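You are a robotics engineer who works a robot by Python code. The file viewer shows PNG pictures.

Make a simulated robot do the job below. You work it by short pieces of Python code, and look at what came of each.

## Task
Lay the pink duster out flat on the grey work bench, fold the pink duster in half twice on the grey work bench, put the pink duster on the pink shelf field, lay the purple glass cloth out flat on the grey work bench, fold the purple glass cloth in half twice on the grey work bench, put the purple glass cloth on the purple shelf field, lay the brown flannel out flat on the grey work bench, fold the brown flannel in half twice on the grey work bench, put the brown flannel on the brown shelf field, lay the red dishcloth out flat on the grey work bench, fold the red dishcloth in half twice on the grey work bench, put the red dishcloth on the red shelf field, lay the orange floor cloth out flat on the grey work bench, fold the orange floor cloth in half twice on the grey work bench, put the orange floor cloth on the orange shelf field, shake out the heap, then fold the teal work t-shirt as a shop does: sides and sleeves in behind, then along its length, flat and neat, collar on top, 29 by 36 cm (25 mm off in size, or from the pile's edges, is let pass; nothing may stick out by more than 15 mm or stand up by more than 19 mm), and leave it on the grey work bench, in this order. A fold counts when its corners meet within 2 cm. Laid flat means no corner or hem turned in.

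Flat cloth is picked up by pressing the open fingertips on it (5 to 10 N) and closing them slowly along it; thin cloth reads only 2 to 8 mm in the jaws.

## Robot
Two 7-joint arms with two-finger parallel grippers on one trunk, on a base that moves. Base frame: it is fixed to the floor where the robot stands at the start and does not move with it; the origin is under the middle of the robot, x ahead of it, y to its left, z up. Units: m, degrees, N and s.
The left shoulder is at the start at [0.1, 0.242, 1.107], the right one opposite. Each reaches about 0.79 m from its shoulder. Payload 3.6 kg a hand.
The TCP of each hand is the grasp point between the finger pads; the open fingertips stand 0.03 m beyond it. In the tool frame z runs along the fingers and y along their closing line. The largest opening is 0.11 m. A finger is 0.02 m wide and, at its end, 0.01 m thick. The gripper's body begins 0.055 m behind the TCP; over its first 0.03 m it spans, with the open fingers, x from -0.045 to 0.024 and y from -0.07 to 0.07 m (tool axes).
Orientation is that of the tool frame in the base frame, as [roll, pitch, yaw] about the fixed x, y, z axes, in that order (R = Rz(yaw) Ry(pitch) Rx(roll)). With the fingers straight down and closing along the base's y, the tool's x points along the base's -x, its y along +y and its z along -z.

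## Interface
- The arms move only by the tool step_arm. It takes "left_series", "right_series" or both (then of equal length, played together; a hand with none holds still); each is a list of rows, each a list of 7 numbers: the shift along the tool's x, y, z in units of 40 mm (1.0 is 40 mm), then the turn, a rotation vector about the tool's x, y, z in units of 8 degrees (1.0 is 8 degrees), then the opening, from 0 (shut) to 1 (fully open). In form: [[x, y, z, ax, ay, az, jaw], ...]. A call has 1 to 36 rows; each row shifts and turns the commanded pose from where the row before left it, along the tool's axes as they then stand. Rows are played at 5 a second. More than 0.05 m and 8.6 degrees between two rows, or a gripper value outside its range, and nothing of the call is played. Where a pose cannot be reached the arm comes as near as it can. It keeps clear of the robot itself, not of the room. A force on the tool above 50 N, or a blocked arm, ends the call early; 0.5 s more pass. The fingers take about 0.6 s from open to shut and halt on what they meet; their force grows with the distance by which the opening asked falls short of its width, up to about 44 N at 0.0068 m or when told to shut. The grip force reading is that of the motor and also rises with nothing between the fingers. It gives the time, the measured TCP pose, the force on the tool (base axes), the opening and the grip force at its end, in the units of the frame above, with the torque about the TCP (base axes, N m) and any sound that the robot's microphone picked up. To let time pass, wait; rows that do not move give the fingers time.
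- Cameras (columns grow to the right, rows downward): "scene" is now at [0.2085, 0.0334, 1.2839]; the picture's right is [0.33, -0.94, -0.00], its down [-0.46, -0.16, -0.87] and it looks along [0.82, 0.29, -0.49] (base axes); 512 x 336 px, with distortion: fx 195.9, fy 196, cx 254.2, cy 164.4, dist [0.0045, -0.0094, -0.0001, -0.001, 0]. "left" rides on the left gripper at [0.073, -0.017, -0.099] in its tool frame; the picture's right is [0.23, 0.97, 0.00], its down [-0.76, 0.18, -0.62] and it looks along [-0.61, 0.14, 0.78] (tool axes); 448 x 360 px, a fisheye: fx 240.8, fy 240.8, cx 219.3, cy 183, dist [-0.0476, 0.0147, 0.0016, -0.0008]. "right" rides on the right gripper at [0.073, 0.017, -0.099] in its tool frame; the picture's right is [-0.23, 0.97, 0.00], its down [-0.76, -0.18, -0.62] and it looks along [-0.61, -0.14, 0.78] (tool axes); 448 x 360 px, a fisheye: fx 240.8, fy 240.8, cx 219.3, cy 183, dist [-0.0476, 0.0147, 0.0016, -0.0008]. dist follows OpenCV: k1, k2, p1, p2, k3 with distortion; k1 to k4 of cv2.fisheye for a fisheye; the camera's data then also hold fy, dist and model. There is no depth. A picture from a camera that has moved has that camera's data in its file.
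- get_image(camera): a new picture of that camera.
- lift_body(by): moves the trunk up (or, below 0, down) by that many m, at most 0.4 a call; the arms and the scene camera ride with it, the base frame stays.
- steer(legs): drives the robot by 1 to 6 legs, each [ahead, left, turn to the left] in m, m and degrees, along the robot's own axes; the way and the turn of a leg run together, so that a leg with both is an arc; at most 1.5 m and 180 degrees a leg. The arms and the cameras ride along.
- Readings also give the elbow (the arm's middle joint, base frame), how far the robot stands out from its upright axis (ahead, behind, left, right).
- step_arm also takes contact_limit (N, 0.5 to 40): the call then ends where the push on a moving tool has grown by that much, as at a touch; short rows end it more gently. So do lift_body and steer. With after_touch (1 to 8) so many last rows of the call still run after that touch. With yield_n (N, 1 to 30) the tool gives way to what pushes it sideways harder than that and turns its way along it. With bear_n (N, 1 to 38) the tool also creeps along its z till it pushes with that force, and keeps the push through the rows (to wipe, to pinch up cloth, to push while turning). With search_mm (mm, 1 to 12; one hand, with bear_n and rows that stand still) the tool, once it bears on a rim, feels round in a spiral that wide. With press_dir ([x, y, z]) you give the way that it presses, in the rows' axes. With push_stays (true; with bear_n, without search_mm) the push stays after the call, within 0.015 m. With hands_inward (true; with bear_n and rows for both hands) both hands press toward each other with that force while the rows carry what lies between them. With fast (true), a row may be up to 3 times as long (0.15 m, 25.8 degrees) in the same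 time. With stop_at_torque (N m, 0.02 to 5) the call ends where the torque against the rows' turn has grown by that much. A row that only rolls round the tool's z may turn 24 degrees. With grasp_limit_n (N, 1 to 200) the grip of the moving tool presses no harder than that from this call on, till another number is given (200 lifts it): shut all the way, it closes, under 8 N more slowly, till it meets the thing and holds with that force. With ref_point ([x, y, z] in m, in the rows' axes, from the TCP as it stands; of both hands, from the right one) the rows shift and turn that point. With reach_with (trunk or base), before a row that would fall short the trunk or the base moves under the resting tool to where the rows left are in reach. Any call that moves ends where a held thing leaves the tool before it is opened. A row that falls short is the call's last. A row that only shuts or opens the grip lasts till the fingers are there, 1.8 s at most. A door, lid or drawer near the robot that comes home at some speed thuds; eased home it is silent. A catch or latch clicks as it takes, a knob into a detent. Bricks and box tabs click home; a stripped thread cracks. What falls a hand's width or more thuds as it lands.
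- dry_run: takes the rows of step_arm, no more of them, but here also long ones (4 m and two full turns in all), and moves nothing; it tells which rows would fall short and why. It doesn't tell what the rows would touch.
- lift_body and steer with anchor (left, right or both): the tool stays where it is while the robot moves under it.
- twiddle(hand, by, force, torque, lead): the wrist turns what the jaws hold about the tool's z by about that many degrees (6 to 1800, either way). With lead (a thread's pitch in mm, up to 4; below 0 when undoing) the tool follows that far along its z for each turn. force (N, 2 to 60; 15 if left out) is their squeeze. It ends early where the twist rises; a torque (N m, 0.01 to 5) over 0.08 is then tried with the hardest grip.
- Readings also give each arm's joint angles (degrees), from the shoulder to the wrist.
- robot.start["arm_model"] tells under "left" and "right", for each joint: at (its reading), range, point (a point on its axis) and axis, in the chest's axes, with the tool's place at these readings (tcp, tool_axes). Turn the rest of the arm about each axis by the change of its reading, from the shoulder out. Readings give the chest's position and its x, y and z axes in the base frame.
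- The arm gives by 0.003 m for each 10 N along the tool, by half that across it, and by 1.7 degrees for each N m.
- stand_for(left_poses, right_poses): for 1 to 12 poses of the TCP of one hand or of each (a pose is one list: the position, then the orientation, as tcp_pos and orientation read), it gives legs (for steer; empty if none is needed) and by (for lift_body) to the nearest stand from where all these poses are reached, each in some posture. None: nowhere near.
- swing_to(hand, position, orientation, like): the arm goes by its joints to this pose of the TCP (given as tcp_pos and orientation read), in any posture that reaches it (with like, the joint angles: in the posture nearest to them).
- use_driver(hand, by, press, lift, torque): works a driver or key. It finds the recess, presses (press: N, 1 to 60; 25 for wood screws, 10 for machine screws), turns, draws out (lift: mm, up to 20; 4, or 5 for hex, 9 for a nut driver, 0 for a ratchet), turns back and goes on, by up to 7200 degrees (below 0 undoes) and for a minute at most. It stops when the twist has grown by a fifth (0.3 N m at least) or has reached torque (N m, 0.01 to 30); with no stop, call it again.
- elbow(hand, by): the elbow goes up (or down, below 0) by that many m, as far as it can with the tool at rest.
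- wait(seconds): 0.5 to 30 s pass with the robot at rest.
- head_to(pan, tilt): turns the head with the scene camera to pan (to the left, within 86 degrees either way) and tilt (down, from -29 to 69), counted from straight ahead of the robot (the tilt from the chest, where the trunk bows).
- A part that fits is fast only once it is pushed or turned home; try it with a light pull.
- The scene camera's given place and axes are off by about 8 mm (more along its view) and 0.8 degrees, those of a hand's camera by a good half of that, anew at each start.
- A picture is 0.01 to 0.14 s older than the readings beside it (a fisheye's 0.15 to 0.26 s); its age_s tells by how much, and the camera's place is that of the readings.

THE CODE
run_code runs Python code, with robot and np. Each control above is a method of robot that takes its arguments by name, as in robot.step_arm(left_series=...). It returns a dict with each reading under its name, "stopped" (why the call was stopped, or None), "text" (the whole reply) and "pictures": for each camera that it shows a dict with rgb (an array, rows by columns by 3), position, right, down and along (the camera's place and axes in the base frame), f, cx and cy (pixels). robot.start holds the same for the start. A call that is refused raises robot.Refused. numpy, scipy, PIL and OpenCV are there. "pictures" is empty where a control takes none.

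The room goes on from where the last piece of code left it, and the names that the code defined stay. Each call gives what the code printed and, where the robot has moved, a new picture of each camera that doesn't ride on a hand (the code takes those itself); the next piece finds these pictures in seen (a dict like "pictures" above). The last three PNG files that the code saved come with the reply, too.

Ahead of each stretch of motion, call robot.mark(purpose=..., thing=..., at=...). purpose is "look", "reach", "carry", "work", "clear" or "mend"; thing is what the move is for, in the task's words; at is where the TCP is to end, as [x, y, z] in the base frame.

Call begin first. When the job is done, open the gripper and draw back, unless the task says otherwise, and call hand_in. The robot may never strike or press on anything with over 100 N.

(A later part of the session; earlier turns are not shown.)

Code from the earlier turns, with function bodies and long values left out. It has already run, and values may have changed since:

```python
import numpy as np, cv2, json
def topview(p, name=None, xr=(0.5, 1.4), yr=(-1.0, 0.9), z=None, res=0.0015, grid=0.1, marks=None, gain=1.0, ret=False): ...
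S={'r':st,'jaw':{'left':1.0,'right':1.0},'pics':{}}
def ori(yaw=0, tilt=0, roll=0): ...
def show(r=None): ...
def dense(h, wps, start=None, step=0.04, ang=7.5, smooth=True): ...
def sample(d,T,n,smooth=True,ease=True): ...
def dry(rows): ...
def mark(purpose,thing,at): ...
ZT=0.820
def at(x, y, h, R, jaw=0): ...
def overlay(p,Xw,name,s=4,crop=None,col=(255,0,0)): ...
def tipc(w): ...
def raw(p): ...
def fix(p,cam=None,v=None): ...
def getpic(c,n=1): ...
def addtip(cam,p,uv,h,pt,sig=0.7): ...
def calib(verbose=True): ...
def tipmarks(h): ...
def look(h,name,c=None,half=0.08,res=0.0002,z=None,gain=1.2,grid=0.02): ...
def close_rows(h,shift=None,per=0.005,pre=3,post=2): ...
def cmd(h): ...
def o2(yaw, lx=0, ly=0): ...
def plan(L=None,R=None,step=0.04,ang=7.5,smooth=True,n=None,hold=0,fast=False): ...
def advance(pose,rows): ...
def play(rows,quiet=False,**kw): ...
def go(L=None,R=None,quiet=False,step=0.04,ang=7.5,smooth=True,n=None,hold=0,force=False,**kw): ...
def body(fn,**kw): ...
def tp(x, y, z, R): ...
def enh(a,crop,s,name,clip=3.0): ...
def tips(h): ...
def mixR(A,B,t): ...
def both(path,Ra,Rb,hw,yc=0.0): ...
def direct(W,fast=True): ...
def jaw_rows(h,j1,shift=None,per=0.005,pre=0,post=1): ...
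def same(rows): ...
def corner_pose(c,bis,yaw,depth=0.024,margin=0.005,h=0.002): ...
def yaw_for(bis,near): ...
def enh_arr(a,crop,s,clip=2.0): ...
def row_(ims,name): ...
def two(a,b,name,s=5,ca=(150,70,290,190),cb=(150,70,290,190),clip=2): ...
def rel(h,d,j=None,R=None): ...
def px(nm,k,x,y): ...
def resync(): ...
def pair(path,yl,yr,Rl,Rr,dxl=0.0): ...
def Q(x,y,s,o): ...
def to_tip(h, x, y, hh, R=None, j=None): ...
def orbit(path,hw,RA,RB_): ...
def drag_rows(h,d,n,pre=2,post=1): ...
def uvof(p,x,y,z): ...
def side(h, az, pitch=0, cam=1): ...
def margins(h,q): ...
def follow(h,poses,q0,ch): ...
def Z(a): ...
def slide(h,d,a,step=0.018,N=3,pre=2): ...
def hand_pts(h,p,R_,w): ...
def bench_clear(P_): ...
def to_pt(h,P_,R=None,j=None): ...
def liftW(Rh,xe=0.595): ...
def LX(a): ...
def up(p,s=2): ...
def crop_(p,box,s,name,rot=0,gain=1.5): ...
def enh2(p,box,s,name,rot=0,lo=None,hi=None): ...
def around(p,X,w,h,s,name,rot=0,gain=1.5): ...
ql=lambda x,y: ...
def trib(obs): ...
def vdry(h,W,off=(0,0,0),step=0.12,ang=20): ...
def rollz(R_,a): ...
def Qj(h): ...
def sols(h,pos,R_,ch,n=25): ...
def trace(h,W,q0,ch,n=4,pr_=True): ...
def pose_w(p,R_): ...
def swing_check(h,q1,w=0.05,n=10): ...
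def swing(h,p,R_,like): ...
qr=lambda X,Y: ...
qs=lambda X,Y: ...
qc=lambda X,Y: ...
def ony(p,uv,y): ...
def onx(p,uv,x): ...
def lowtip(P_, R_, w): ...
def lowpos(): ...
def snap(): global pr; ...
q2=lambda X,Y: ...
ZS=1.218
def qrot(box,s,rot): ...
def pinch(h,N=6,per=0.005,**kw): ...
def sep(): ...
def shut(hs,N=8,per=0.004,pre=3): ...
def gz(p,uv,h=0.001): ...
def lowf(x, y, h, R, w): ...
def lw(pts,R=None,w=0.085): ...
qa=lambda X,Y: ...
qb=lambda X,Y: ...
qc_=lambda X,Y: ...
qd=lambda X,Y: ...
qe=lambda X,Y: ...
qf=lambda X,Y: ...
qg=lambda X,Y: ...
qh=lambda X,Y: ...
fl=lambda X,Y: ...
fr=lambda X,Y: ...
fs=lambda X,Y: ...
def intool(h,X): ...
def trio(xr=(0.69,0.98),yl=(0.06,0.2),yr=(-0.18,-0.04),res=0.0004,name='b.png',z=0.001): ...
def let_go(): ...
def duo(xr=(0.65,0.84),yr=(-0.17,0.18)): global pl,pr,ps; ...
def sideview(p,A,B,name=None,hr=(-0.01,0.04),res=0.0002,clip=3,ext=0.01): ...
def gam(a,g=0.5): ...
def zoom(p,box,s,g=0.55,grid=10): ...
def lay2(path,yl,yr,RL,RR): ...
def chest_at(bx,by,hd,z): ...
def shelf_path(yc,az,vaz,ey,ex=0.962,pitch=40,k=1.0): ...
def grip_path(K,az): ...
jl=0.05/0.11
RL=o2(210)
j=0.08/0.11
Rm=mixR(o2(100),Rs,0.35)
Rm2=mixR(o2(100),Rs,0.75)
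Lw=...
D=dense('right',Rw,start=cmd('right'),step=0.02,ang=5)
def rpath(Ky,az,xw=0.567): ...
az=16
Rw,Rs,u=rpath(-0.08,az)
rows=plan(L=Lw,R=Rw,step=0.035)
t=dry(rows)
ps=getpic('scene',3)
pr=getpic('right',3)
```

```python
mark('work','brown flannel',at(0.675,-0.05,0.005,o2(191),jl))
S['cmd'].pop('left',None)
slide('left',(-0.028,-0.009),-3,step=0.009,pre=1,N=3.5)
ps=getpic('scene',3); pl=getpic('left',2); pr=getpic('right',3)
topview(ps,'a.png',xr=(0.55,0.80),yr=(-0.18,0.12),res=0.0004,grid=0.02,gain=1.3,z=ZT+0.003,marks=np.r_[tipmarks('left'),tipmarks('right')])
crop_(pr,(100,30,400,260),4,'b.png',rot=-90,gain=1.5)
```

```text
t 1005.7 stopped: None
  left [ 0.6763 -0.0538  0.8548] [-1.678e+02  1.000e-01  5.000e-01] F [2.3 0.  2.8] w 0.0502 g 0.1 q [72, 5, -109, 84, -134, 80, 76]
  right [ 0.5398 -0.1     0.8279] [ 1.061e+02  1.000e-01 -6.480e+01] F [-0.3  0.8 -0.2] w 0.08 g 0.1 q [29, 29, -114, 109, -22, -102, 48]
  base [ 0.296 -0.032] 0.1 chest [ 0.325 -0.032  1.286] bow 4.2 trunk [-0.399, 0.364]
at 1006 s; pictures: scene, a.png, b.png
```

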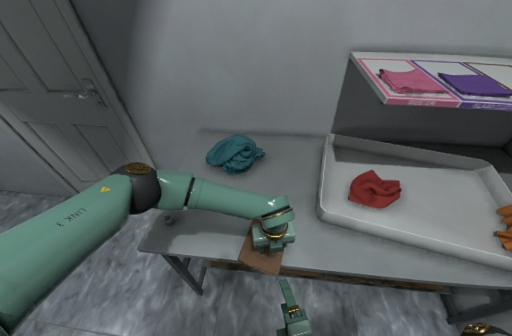

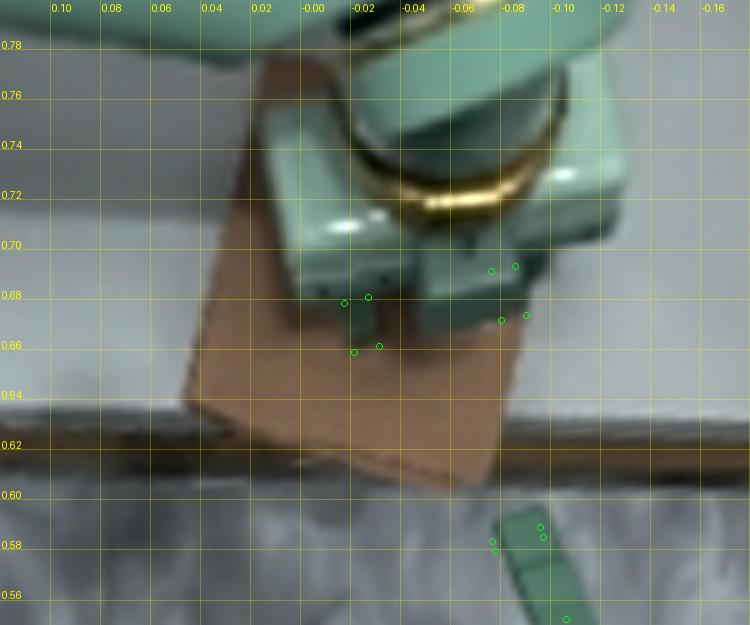

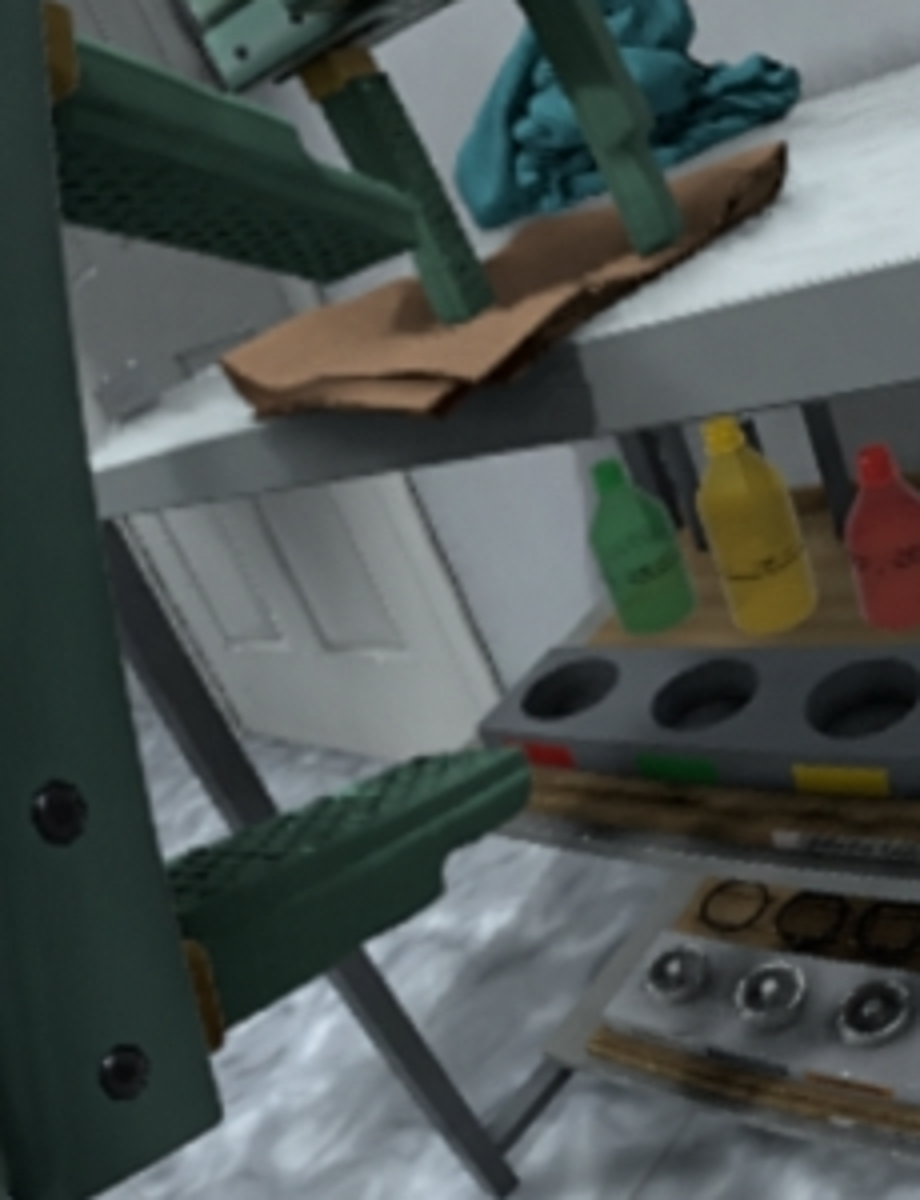

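```python
Rs=side('right',16,25,-1)
ps=getpic('scene',4); pr=getpic('right',3)
uv1=uvof(ps,0.606,-0.075,ZT+0.003); uv2=uvof(ps,0.602,-0.062,ZT+0.003)
print(trib([(pr,(195.5,140.75)),(ps,uv1)]),trib([(pr,(203.25,152)),(ps,uv2)]))
G=np.array([0.6235,-0.0605,0.824])
mark('reach','brown flannel',tp(*G,Rs))
go(R=[to_pt('right',G-0.03*u+[0,0,-0.004],Rs,0.055/0.11),to_pt('right',G+[0,0,-0.002],Rs,0.045/0.11)],step=0.02,quiet=True)
pr=getpic('right',2); crop_(pr,(130,70,330,230),6,'a.png',rot=-90,gain=1.5); show()
```

```text
(array([ 0.6066, -0.075 ,  0.8201]), array([0.4, 0.1])) (array([ 0.6038, -0.0624,  0.8166]), array([0., 0.]))
t 1007.0 stopped: None
  left [ 0.6758 -0.0538  0.8549] [-1.678e+02  1.000e-01  5.000e-01] F [1.  0.2 3. ] w 0.0502 g 0.1 q [72, 5, -109, 84, -134, 80, 76]
  right [ 0.5978 -0.0646  0.8371] [105.8   0.2 -64.9] F [-0.8 -0.5  0.1] w 0.0452 g 0.0 q [35, 24, -110, 105, -15, -97, 44]
  base [ 0.296 -0.032] 0.1 chest [ 0.325 -0.032  1.286] bow 4.2 trunk [-0.399, 0.364]
at 1007 s; pictures: scene, a.png
```

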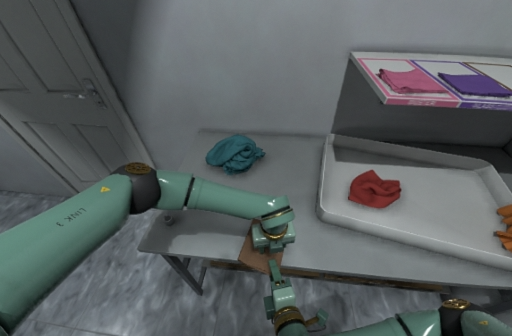

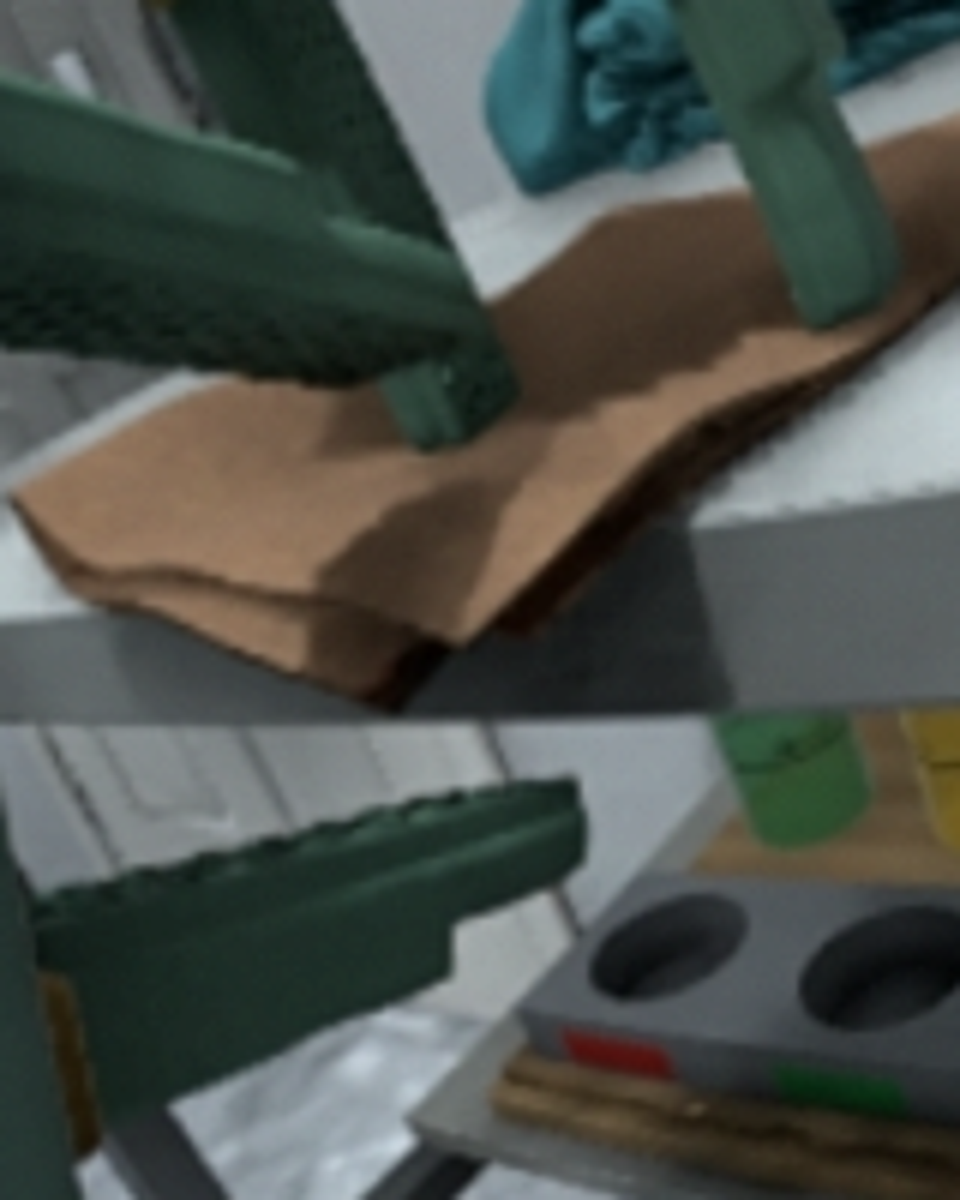

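```python
f=lambda X,Y:(130+Y/6-0.5,230-X/6-0.5)
print('edge',gz(pr,[f(700,525),f(950,488),f(20,622)],0).round(4))
for nm,p_ in(('top',(465,643)),('inner',(385,705)),('bottom',(540,632))):
    print(nm,[gz(pr,f(*p_),h)[0].round(4).tolist() for h in(0.002,-0.002,-0.006)])
print(tips('right'))
```

```text
edge [[ 0.6328 -0.0842  0.82  ]
 [ 0.6326 -0.1116  0.82  ]
 [ 0.6331  0.0573  0.82  ]]
top [[0.6085, -0.0739, 0.822], [0.6164, -0.0648, 0.818], [0.6244, -0.0557, 0.814]]
inner [[0.5982, -0.0732, 0.822], [0.605, -0.064, 0.818], [0.6119, -0.0548, 0.814]]
bottom [[0.6094, -0.0823, 0.822], [0.6174, -0.074, 0.818], [0.6254, -0.0658, 0.814]]
[ 0.6239482  -0.05711219  0.82437409]
at 1007 s; pictures: none, as the robot has not moved
```

```python
S['cmd'].pop('left',None)
go(L=[rel('left',(-0.008,0.0,-0.0008))],R=[to_pt('right',(0.6245,-0.061,0.822),Rs)],n=3,quiet=True)
play({'right':close_rows('right',shift=(0,0,0.0005),pre=0,post=3,per=0.007)})
print(tips('right'))
pr=getpic('right',3); crop_(pr,(130,70,330,230),6,'b.png',rot=-90,gain=1.5)
```

```text
t 1015.2 stopped: None
  left [ 0.6688 -0.0538  0.8552] [-167.8   -0.     0.6] F [ 1.9 -0.3  5.4] w 0.0501 g 0.1 q [72, 5, -109, 86, -135, 81, 77]
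  right [ 0.6005 -0.0689  0.8343] [105.8   0.3 -65.5] F [2.  0.3 6.9] w 0.0086 g 9.4 q [35, 25, -111, 105, -17, -97, 45]
  base [ 0.296 -0.032] 0.1 chest [ 0.325 -0.032  1.286] bow 4.2 trunk [-0.399, 0.364]
[ 0.6267639  -0.06145063  0.82185937]
at 1015 s; pictures: scene, b.png
```

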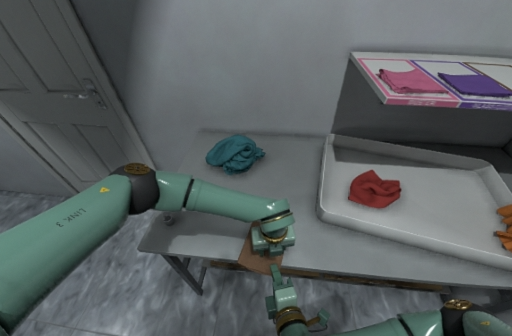

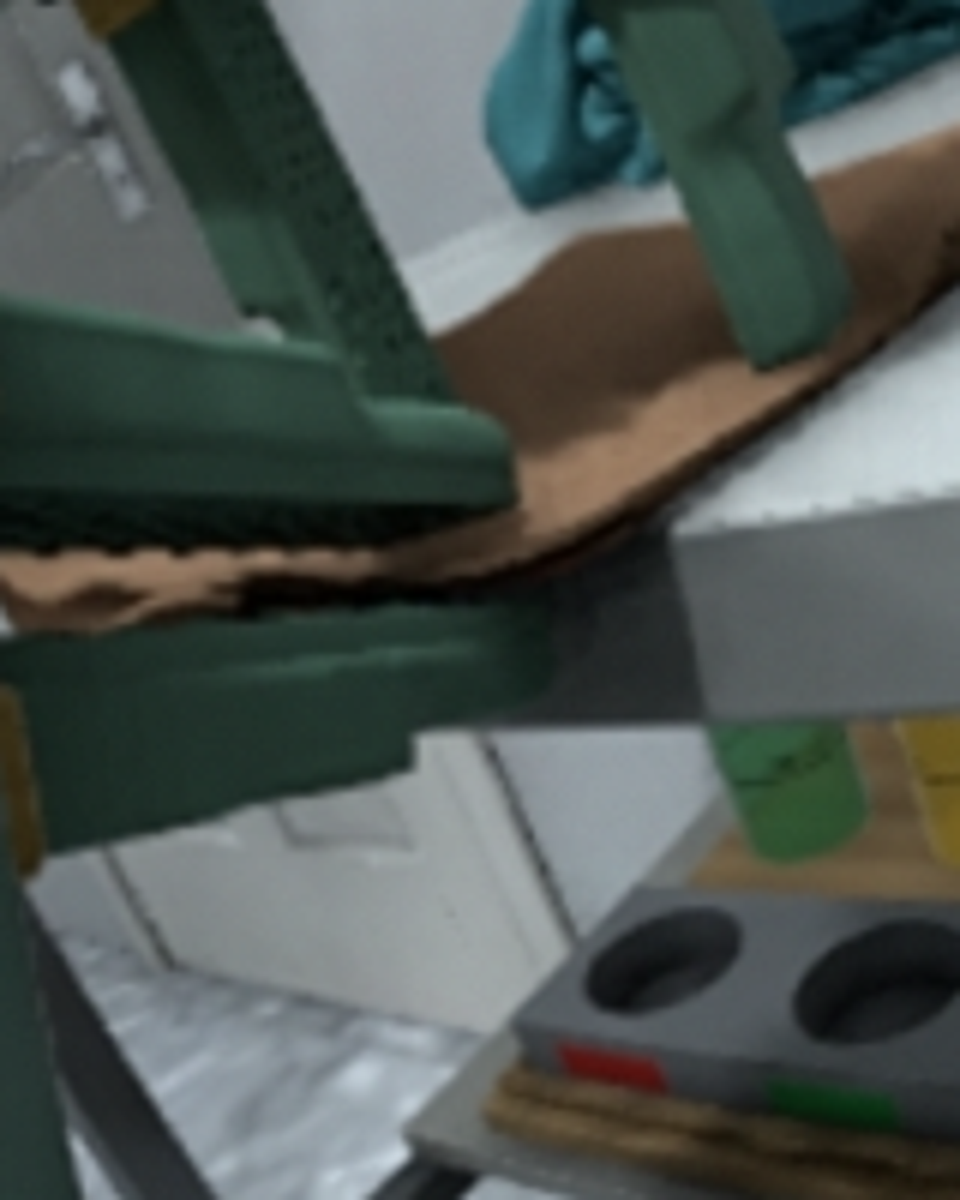

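```python
go(R=[rel('right',(-0.001,0,0.005),0.0)],n=2,hold=2)
print(tips('right'))
pr=getpic('right',3); crop_(pr,(130,70,330,230),6,'b.png',rot=-90,gain=1.5)
```

```text
t 1016.3 stopped: None
  left [ 0.6683 -0.0538  0.8553] [-167.8    0.2    0.6] F [-0.2  0.1  7.9] w 0.0501 g 0.0 q [72, 6, -109, 86, -135, 81, 77]
  right [ 0.6    -0.0698  0.8411] [105.7   0.3 -65.9] F [3.7 1.3 7.4] w 0.0046 g 43.8 q [34, 25, -110, 106, -17, -97, 44]
  base [ 0.296 -0.032] 0.1 chest [ 0.325 -0.032  1.286] bow 4.2 trunk [-0.399, 0.364]
[ 0.62636437 -0.06236526  0.82885025]
at 1016 s; pictures: scene, b.png
```

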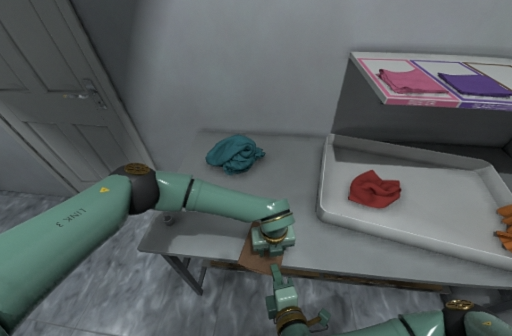

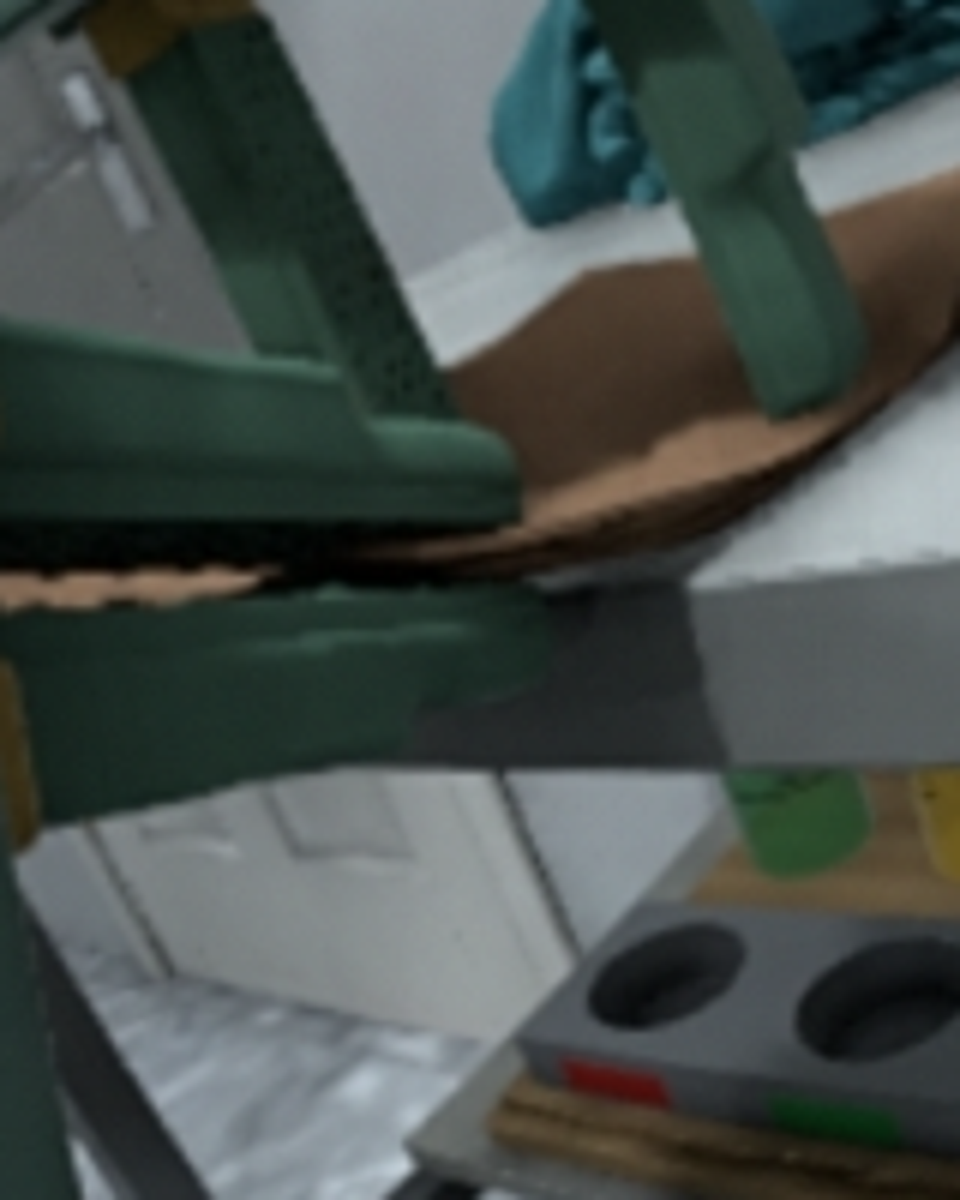

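```python
RL=ori(215,10)
mark('clear','brown flannel',[0.68,0.21,0.96])
S['cmd'].pop('left',None)
r=go(L=[rel('left',[0.002,0,0.03]),(np.array([0.69,0.06,0.94]),ori(205,5),0.3),(np.array([0.68,0.21,0.97]),RL,0.3)])
print(tips('right'))
pr=getpic('right',3); crop_(pr,(100,30,400,260),4,'b.png',rot=-90,gain=1.5)
```

```text
t 1018.9 stopped: None
  left [0.68   0.2073 0.969 ] [-145.2    9.5   -0.3] F [-0.2  0.3 -0.4] w 0.0331 g 0.1 q [84, 55, -102, 112, -119, 88, 66]
  right [ 0.5978 -0.0694  0.8393] [105.7   0.2 -66.1] F [ 2.2 -0.4  8. ] w 0.0043 g 43.6 q [34, 25, -110, 106, -17, -98, 44]
  base [ 0.296 -0.032] 0.1 chest [ 0.325 -0.032  1.286] bow 4.2 trunk [-0.399, 0.364]
[ 0.62417524 -0.06191609  0.82714583]
at 1019 s; pictures: scene, b.png
```

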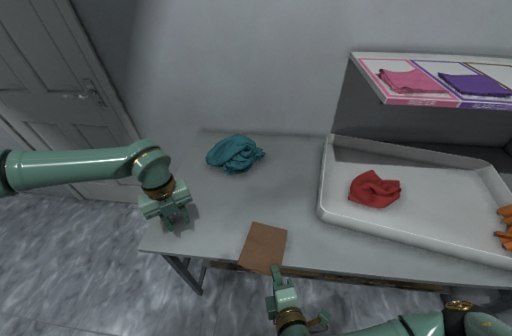

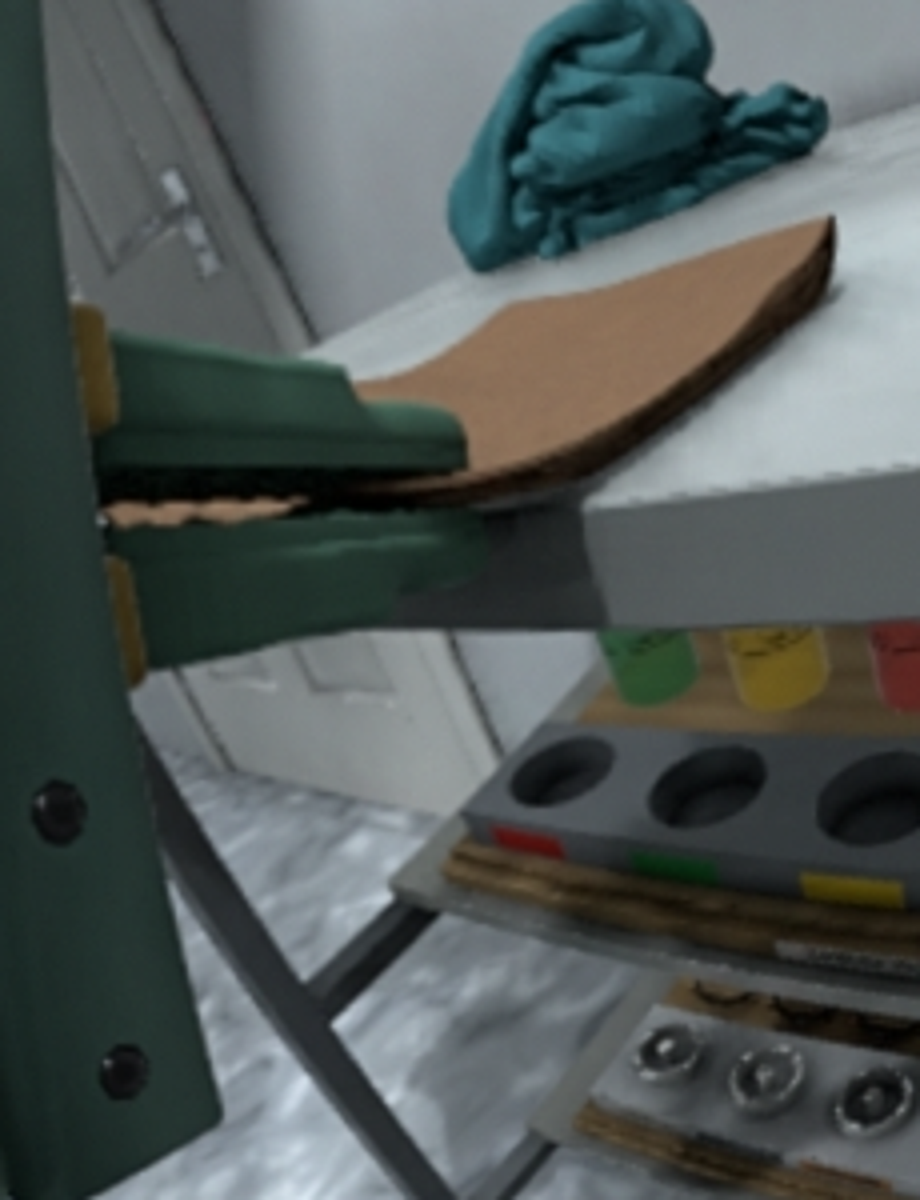

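```python
mark('carry','brown flannel',[0.94,-0.79,1.25])
Rh=side('right',28,36,-1); R2=side('right',22,31,-1)
go(R=[(tp(0.638,-0.056,0.872,Rs),Rs,0),(tp(0.70,-0.035,0.955,R2),R2,0),(tp(0.745,-0.07,1.04,Rh),Rh,0)],step=0.035,quiet=True)
r=body('lift_body',by=0.17); show()
r=body('steer',legs=[[0.04,-0.27,0]]); body('head_to',pan=-35,tilt=35); show()
ps=getpic('scene',3); up(ps,2).save('a.png')
topview(ps,'b.png',xr=(0.85,1.25),yr=(-1.0,-0.4),res=0.0007,grid=0.05,gain=1.3,z=ZS)
pr=getpic('right',2); crop_(pr,(0,0,448,360),2,'c.png',rot=-90,gain=1.3)
```

```text
t 1023.6 stopped: None
  left [0.6802 0.2094 1.1389] [-145.     9.5   -0.4] F [ 0.  -0.4  0.1] w 0.0331 g 0.1 q [71, 53, -89, 107, -125, 96, 59]
  right [ 0.7234 -0.0837  1.2283] [117.7   0.2 -54.3] F [ 0.6 -0.8  0.5] w 0.0044 g 43.8 q [51, 36, -73, 129, 40, -86, -6]
  base [ 0.296 -0.032] 0.1 chest [ 0.303 -0.033  1.455] bow 0.7 trunk [-0.569, 0.194]
t 1027.4 stopped: None
  left [ 0.7188 -0.0621  1.1397] [-145.4    9.5   -0.4] F [ 0.2 -1.1 -0.6] w 0.0331 g 0.1 q [71, 53, -89, 107, -125, 96, 59]
  right [ 0.7635 -0.3554  1.229 ] [117.8   0.2 -53.8] F [-0.1 -0.4 -0.2] w 0.0044 g 44.5 q [52, 36, -73, 129, 41, -86, -6]
  base [ 0.337 -0.3  ] -0.1 chest [ 0.342 -0.301  1.454] bow 0.7 trunk [-0.568, 0.195]
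at 1028 s; pictures: scene, a.png, b.png, c.png
```

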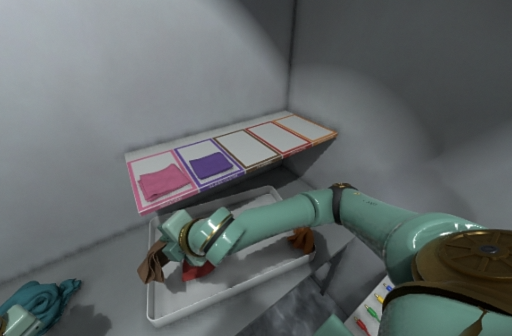

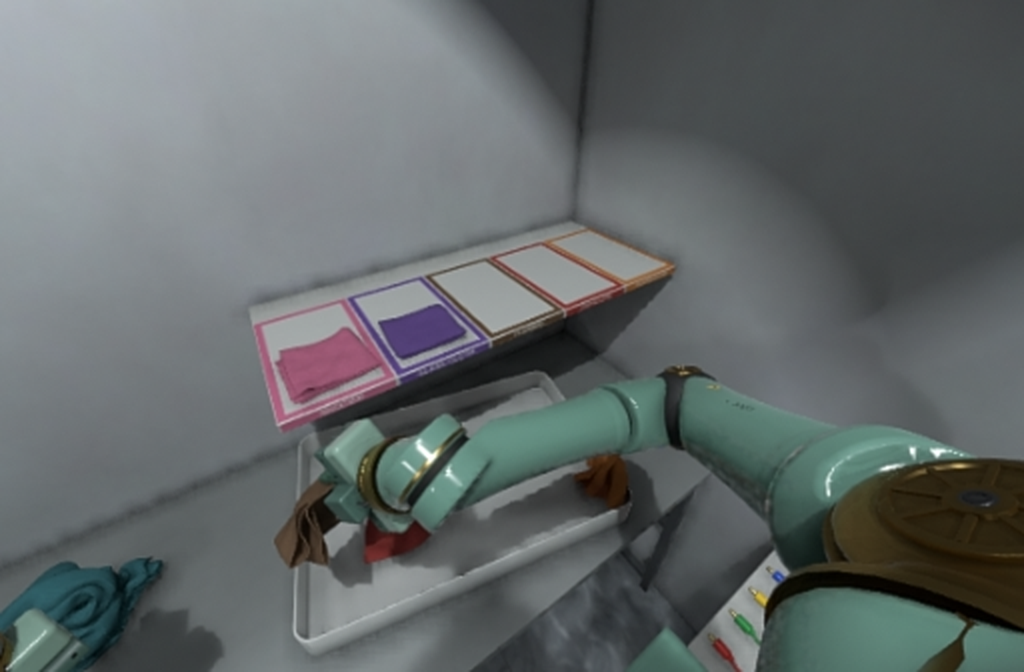

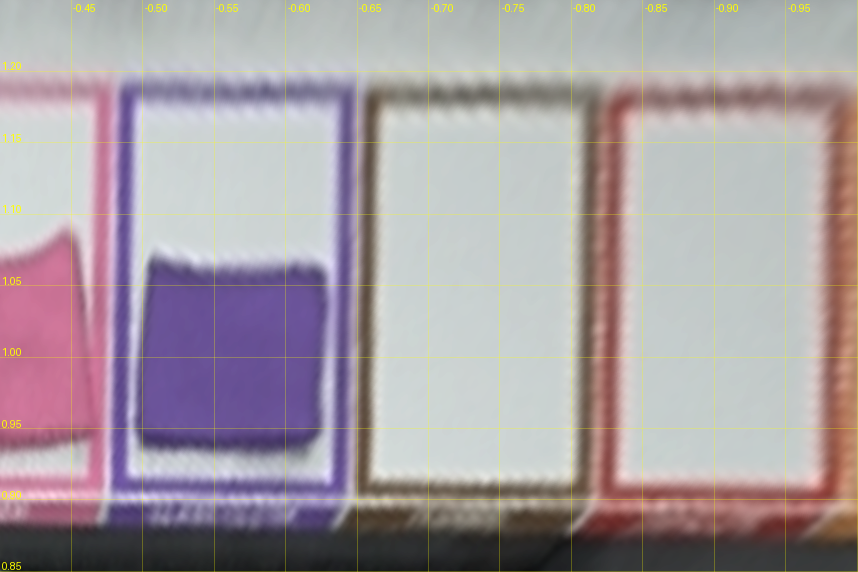

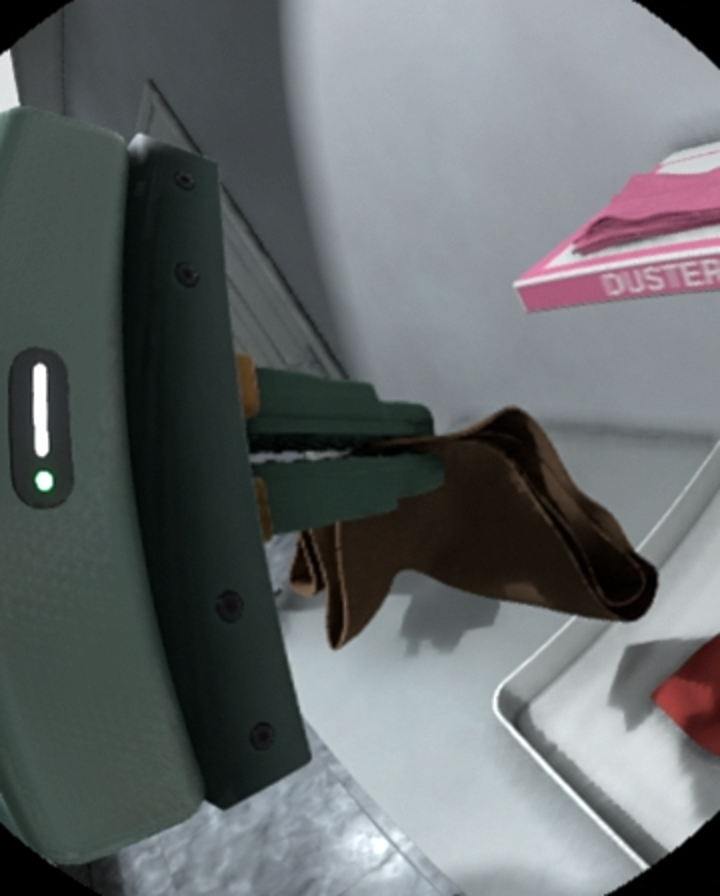

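```python
Rf=side('right',30,42,-1); Rm=side('right',29,39,-1)
E=np.array([0.964,-0.777]); v=np.array([np.cos(np.radians(40)),np.sin(np.radians(40))])
Wc=[(tp(0.80,-0.50,1.34,Rm),Rm,0),(tp(0.88,-0.66,1.41,Rf),Rf,0),(tp(0.98,-0.70,1.41,Rf),Rf,0),(tp(*(E+v*0.12),ZS+0.172,Rf),Rf,0)]
Wl=[(tp(*(E+v*s),ZS+h,Rf),Rf,0) for s,h in[(0.122,0.13),(0.10,0.102),(0.066,0.066),(0.032,0.036),(0.004,0.019)]]
Rg=side('right',30,27,-1); ug=np.array([np.cos(np.radians(32)),np.sin(np.radians(32)),0])
We=[(tp(*E,ZS+0.0145,Rg),Rg,0),(tp(*(E-0.07*ug[:2]),ZS+0.02,Rg),Rg,0)]
t=vdry('right',Wc+Wl+We,step=0.05,ang=8); print(t)
if 'every row' in t:
    r=go(R=Wc,step=0.035,hold=2)
    ps=getpic('scene',3); pr=getpic('right',2)
    crop_(ps,(170,50,330,190),6,'a.png',gain=1.5); crop_(pr,(60,0,420,300),3,'b.png',rot=-90,gain=1.5)
```

```text
every row is in reach
t 1031.5 stopped: None
  left [ 0.719  -0.0615  1.1394] [-145.4    9.5   -0.4] F [-0.5  0.   0.4] w 0.0331 g 0.1 q [71, 53, -89, 107, -125, 96, 59]
  right [ 1.0316 -0.7099  1.4131] [ 1.199e+02 -1.000e-01 -4.810e+01] F [0.3 0.1 0.2] w 0.0044 g 43.5 q [96, 28, -51, 12, 111, -83, -118]
  base [ 0.337 -0.3  ] -0.1 chest [ 0.342 -0.301  1.454] bow 0.7 trunk [-0.568, 0.195]
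  ! right hand out of reach, approached as far as the arm can: row 17 (row 17: the arm is stretched; short by 0.005 m and 0.0 degrees)
at 1032 s; pictures: scene, a.png, b.png
```

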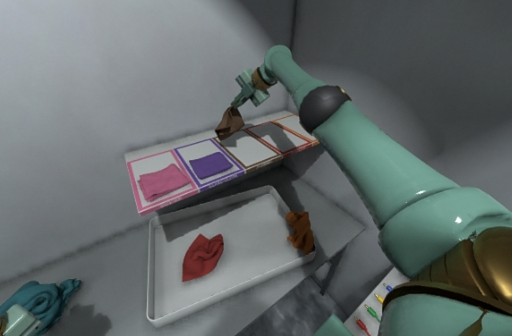

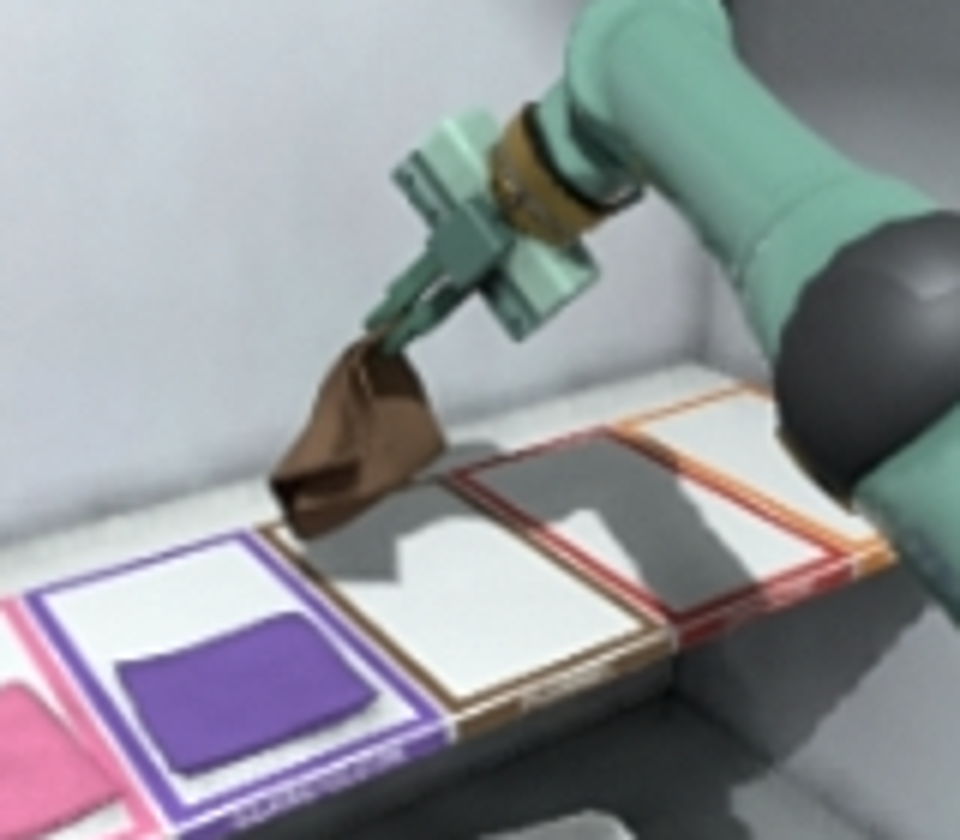

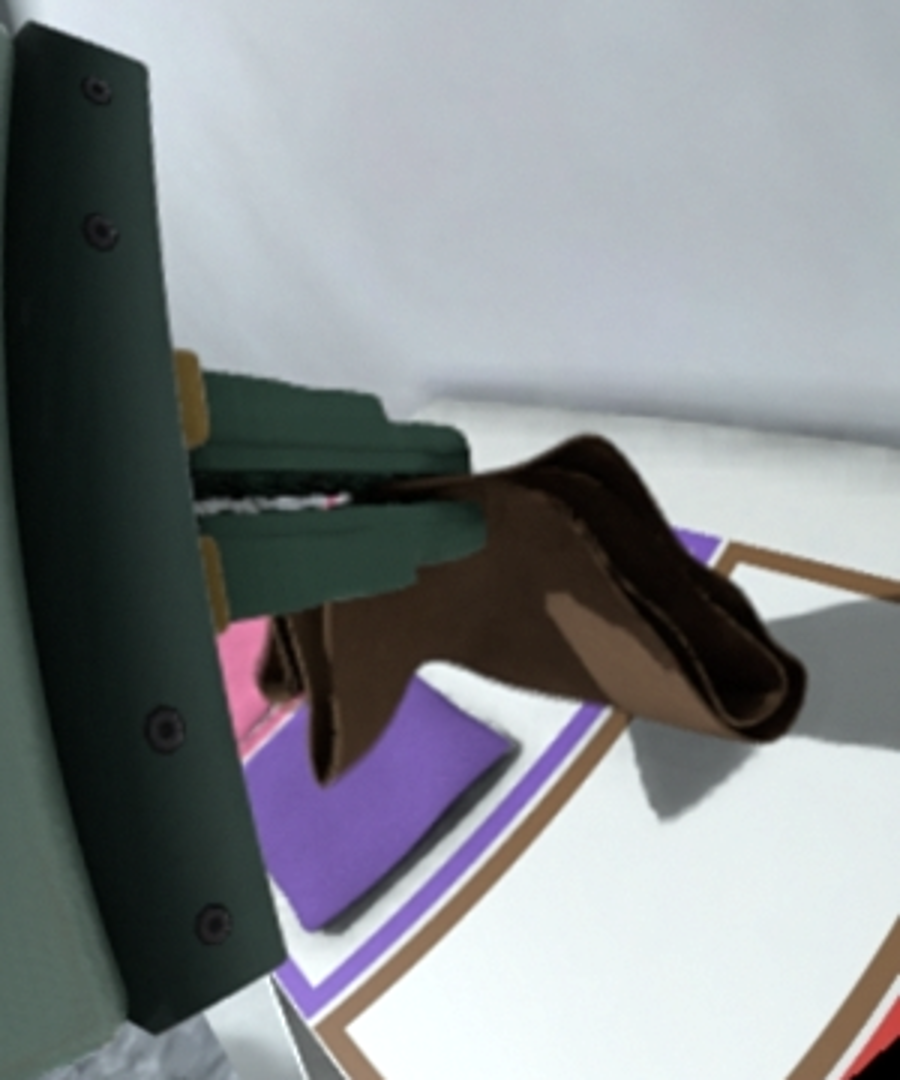

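```python
print(tips('right'))
for nm,a,b in(('crease bottom',(320,191.7),(220,139.7)),('crease top',(293,206.7),(215.8,130.8)),('hem far',(306.7,45),(243.8,125))):
    print(nm,trib([(pr,a),(ps,b)]))
ps=getpic('scene',6); zoom(ps,(205,95,260,150),16,0.5).save('a.png')
```

```text
[ 1.05098229 -0.69878547  1.39306505]
crease bottom (array([ 0.9929, -0.6155,  1.2962]), array([9.7, 3.2]))
crease top (array([ 1.0026, -0.6064,  1.3286]), array([9.2, 3. ]))
hem far (array([ 1.0667, -0.7516,  1.2969]), array([0.5, 0.1]))
at 1032 s; pictures: a.png
```

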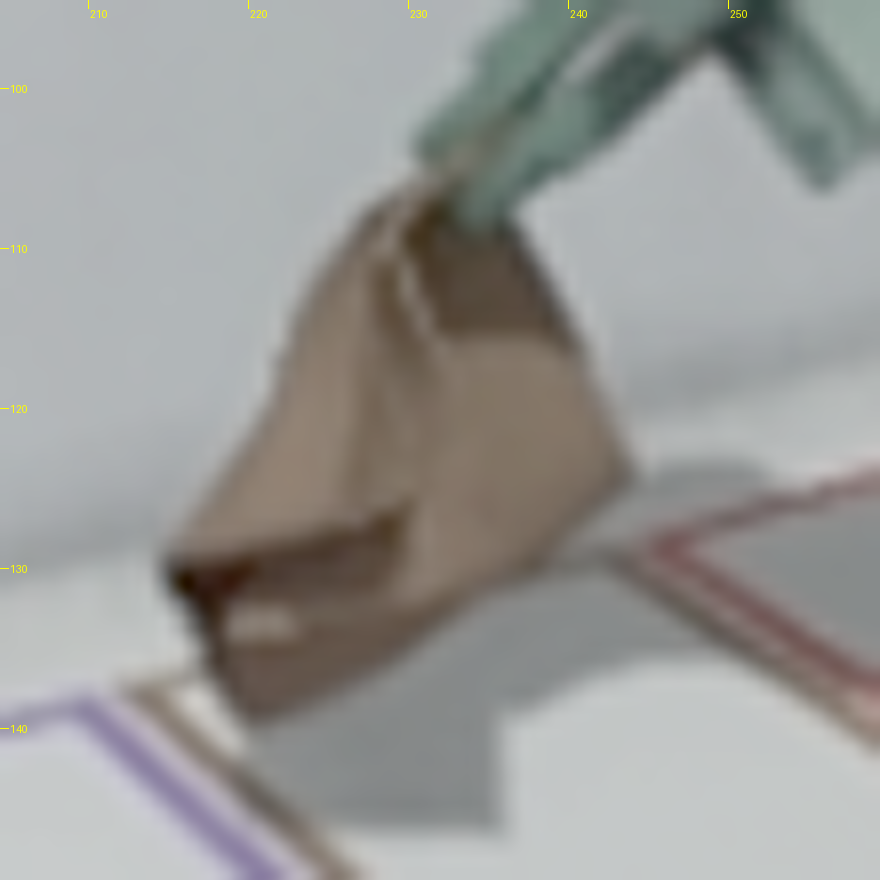

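```python
S['cmd'].pop('right',None)
Wl=[(tp(*(E+v*s),ZS+h,Rf),Rf,0) for s,h in[(0.116,0.138),(0.100,0.105),(0.068,0.068)]]
r=go(R=Wl,step=0.018); print(tips('right'))
ps=getpic('scene',3); pr=getpic('right',3)
zoom(ps,(195,95,275,175),12,0.55).save('a.png'); crop_(pr,(60,0,420,300),3,'b.png',rot=-90,gain=1.5)
```

```text
t 1034.1 stopped: None
  left [ 0.7189 -0.0621  1.1397] [-145.4    9.5   -0.4] F [-0.7 -0.4  0. ] w 0.0331 g 0.0 q [71, 53, -89, 107, -125, 96, 59]
  right [ 0.9958 -0.7444  1.3051] [ 1.199e+02 -1.000e-01 -4.820e+01] F [ 1.2 -0.1 -0.6] w 0.0044 g 43.8 q [73, 44, -47, 42, 111, -74, -114]
  base [ 0.337 -0.3  ] -0.1 chest [ 0.342 -0.301  1.454] bow 0.7 trunk [-0.568, 0.195]
[ 1.01519906 -0.73328835  1.28510406]
at 1034 s; pictures: scene, a.png, b.png
```

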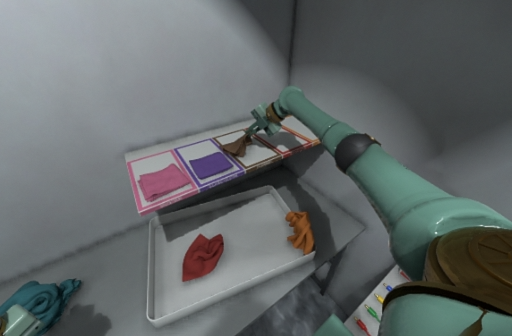

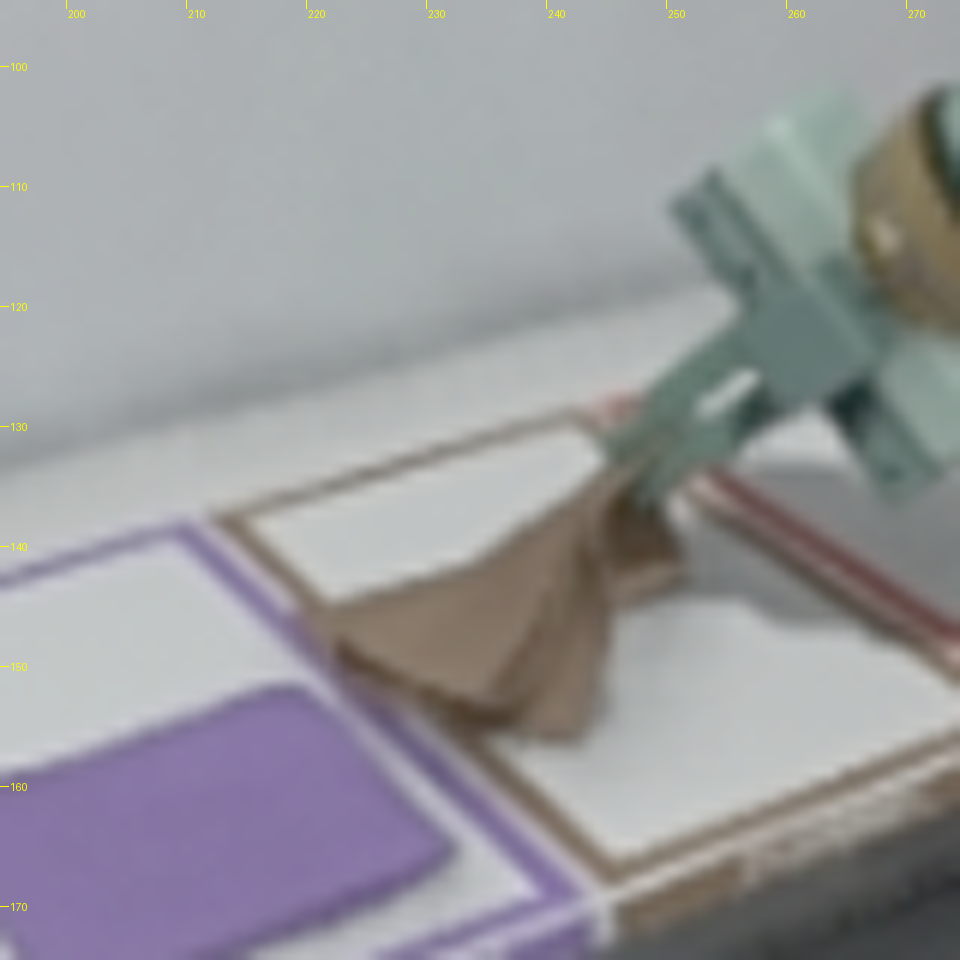

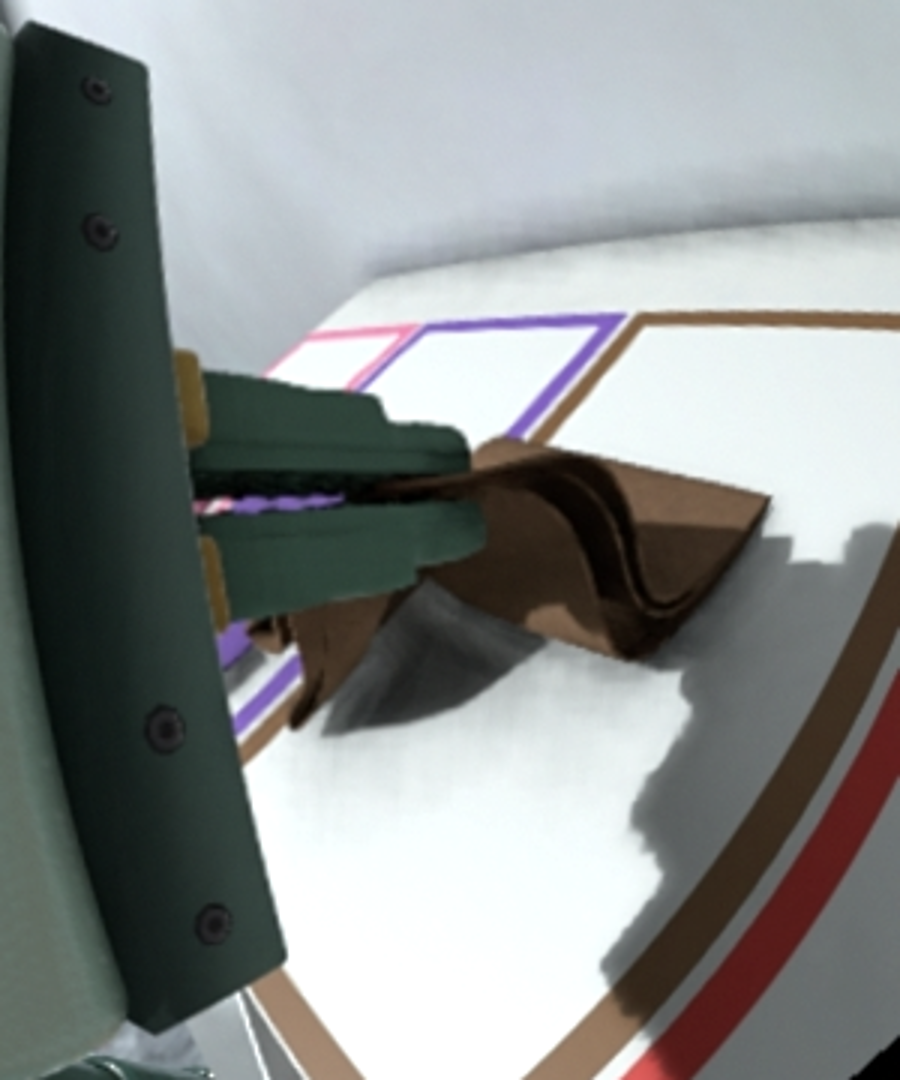

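```python
Rg2=side('right',30,36,-1)
Wl=[(tp(*(E+v*s),ZS+h,R_),R_,0) for s,h,R_ in[(0.032,0.037,Rf),(0.002,0.019,Rg2)]]
r=go(R=Wl,step=0.018,hold=1); print(tips('right'))
ps=getpic('scene',3); pr=getpic('right',3)
zoom(ps,(205,105,285,185),12,0.55).save('a.png'); crop_(pr,(60,0,420,300),3,'b.png',rot=-90,gain=1.5)
topview(pr,'c.png',xr=(0.89,1.13),yr=(-0.85,-0.61),res=0.0003,grid=0.02,gain=1.3,z=ZS+0.003)
```

```text
t 1035.9 stopped: None
  left [ 0.7188 -0.062   1.1396] [-145.4    9.5   -0.4] F [-0.1  0.3 -0.1] w 0.0331 g 0.0 q [71, 53, -89, 107, -125, 96, 59]
  right [ 0.9438 -0.7896  1.2542] [ 1.201e+02  1.000e-01 -5.410e+01] F [1.4 1.2 2.9] w 0.0045 g 43.8 q [55, 54, -38, 54, 120, -65, -125]
  base [ 0.337 -0.3  ] -0.1 chest [ 0.342 -0.301  1.454] bow 0.7 trunk [-0.568, 0.195]
[ 0.9648222  -0.77737764  1.23660886]
at 1036 s; pictures: scene, a.png, b.png, c.png
```

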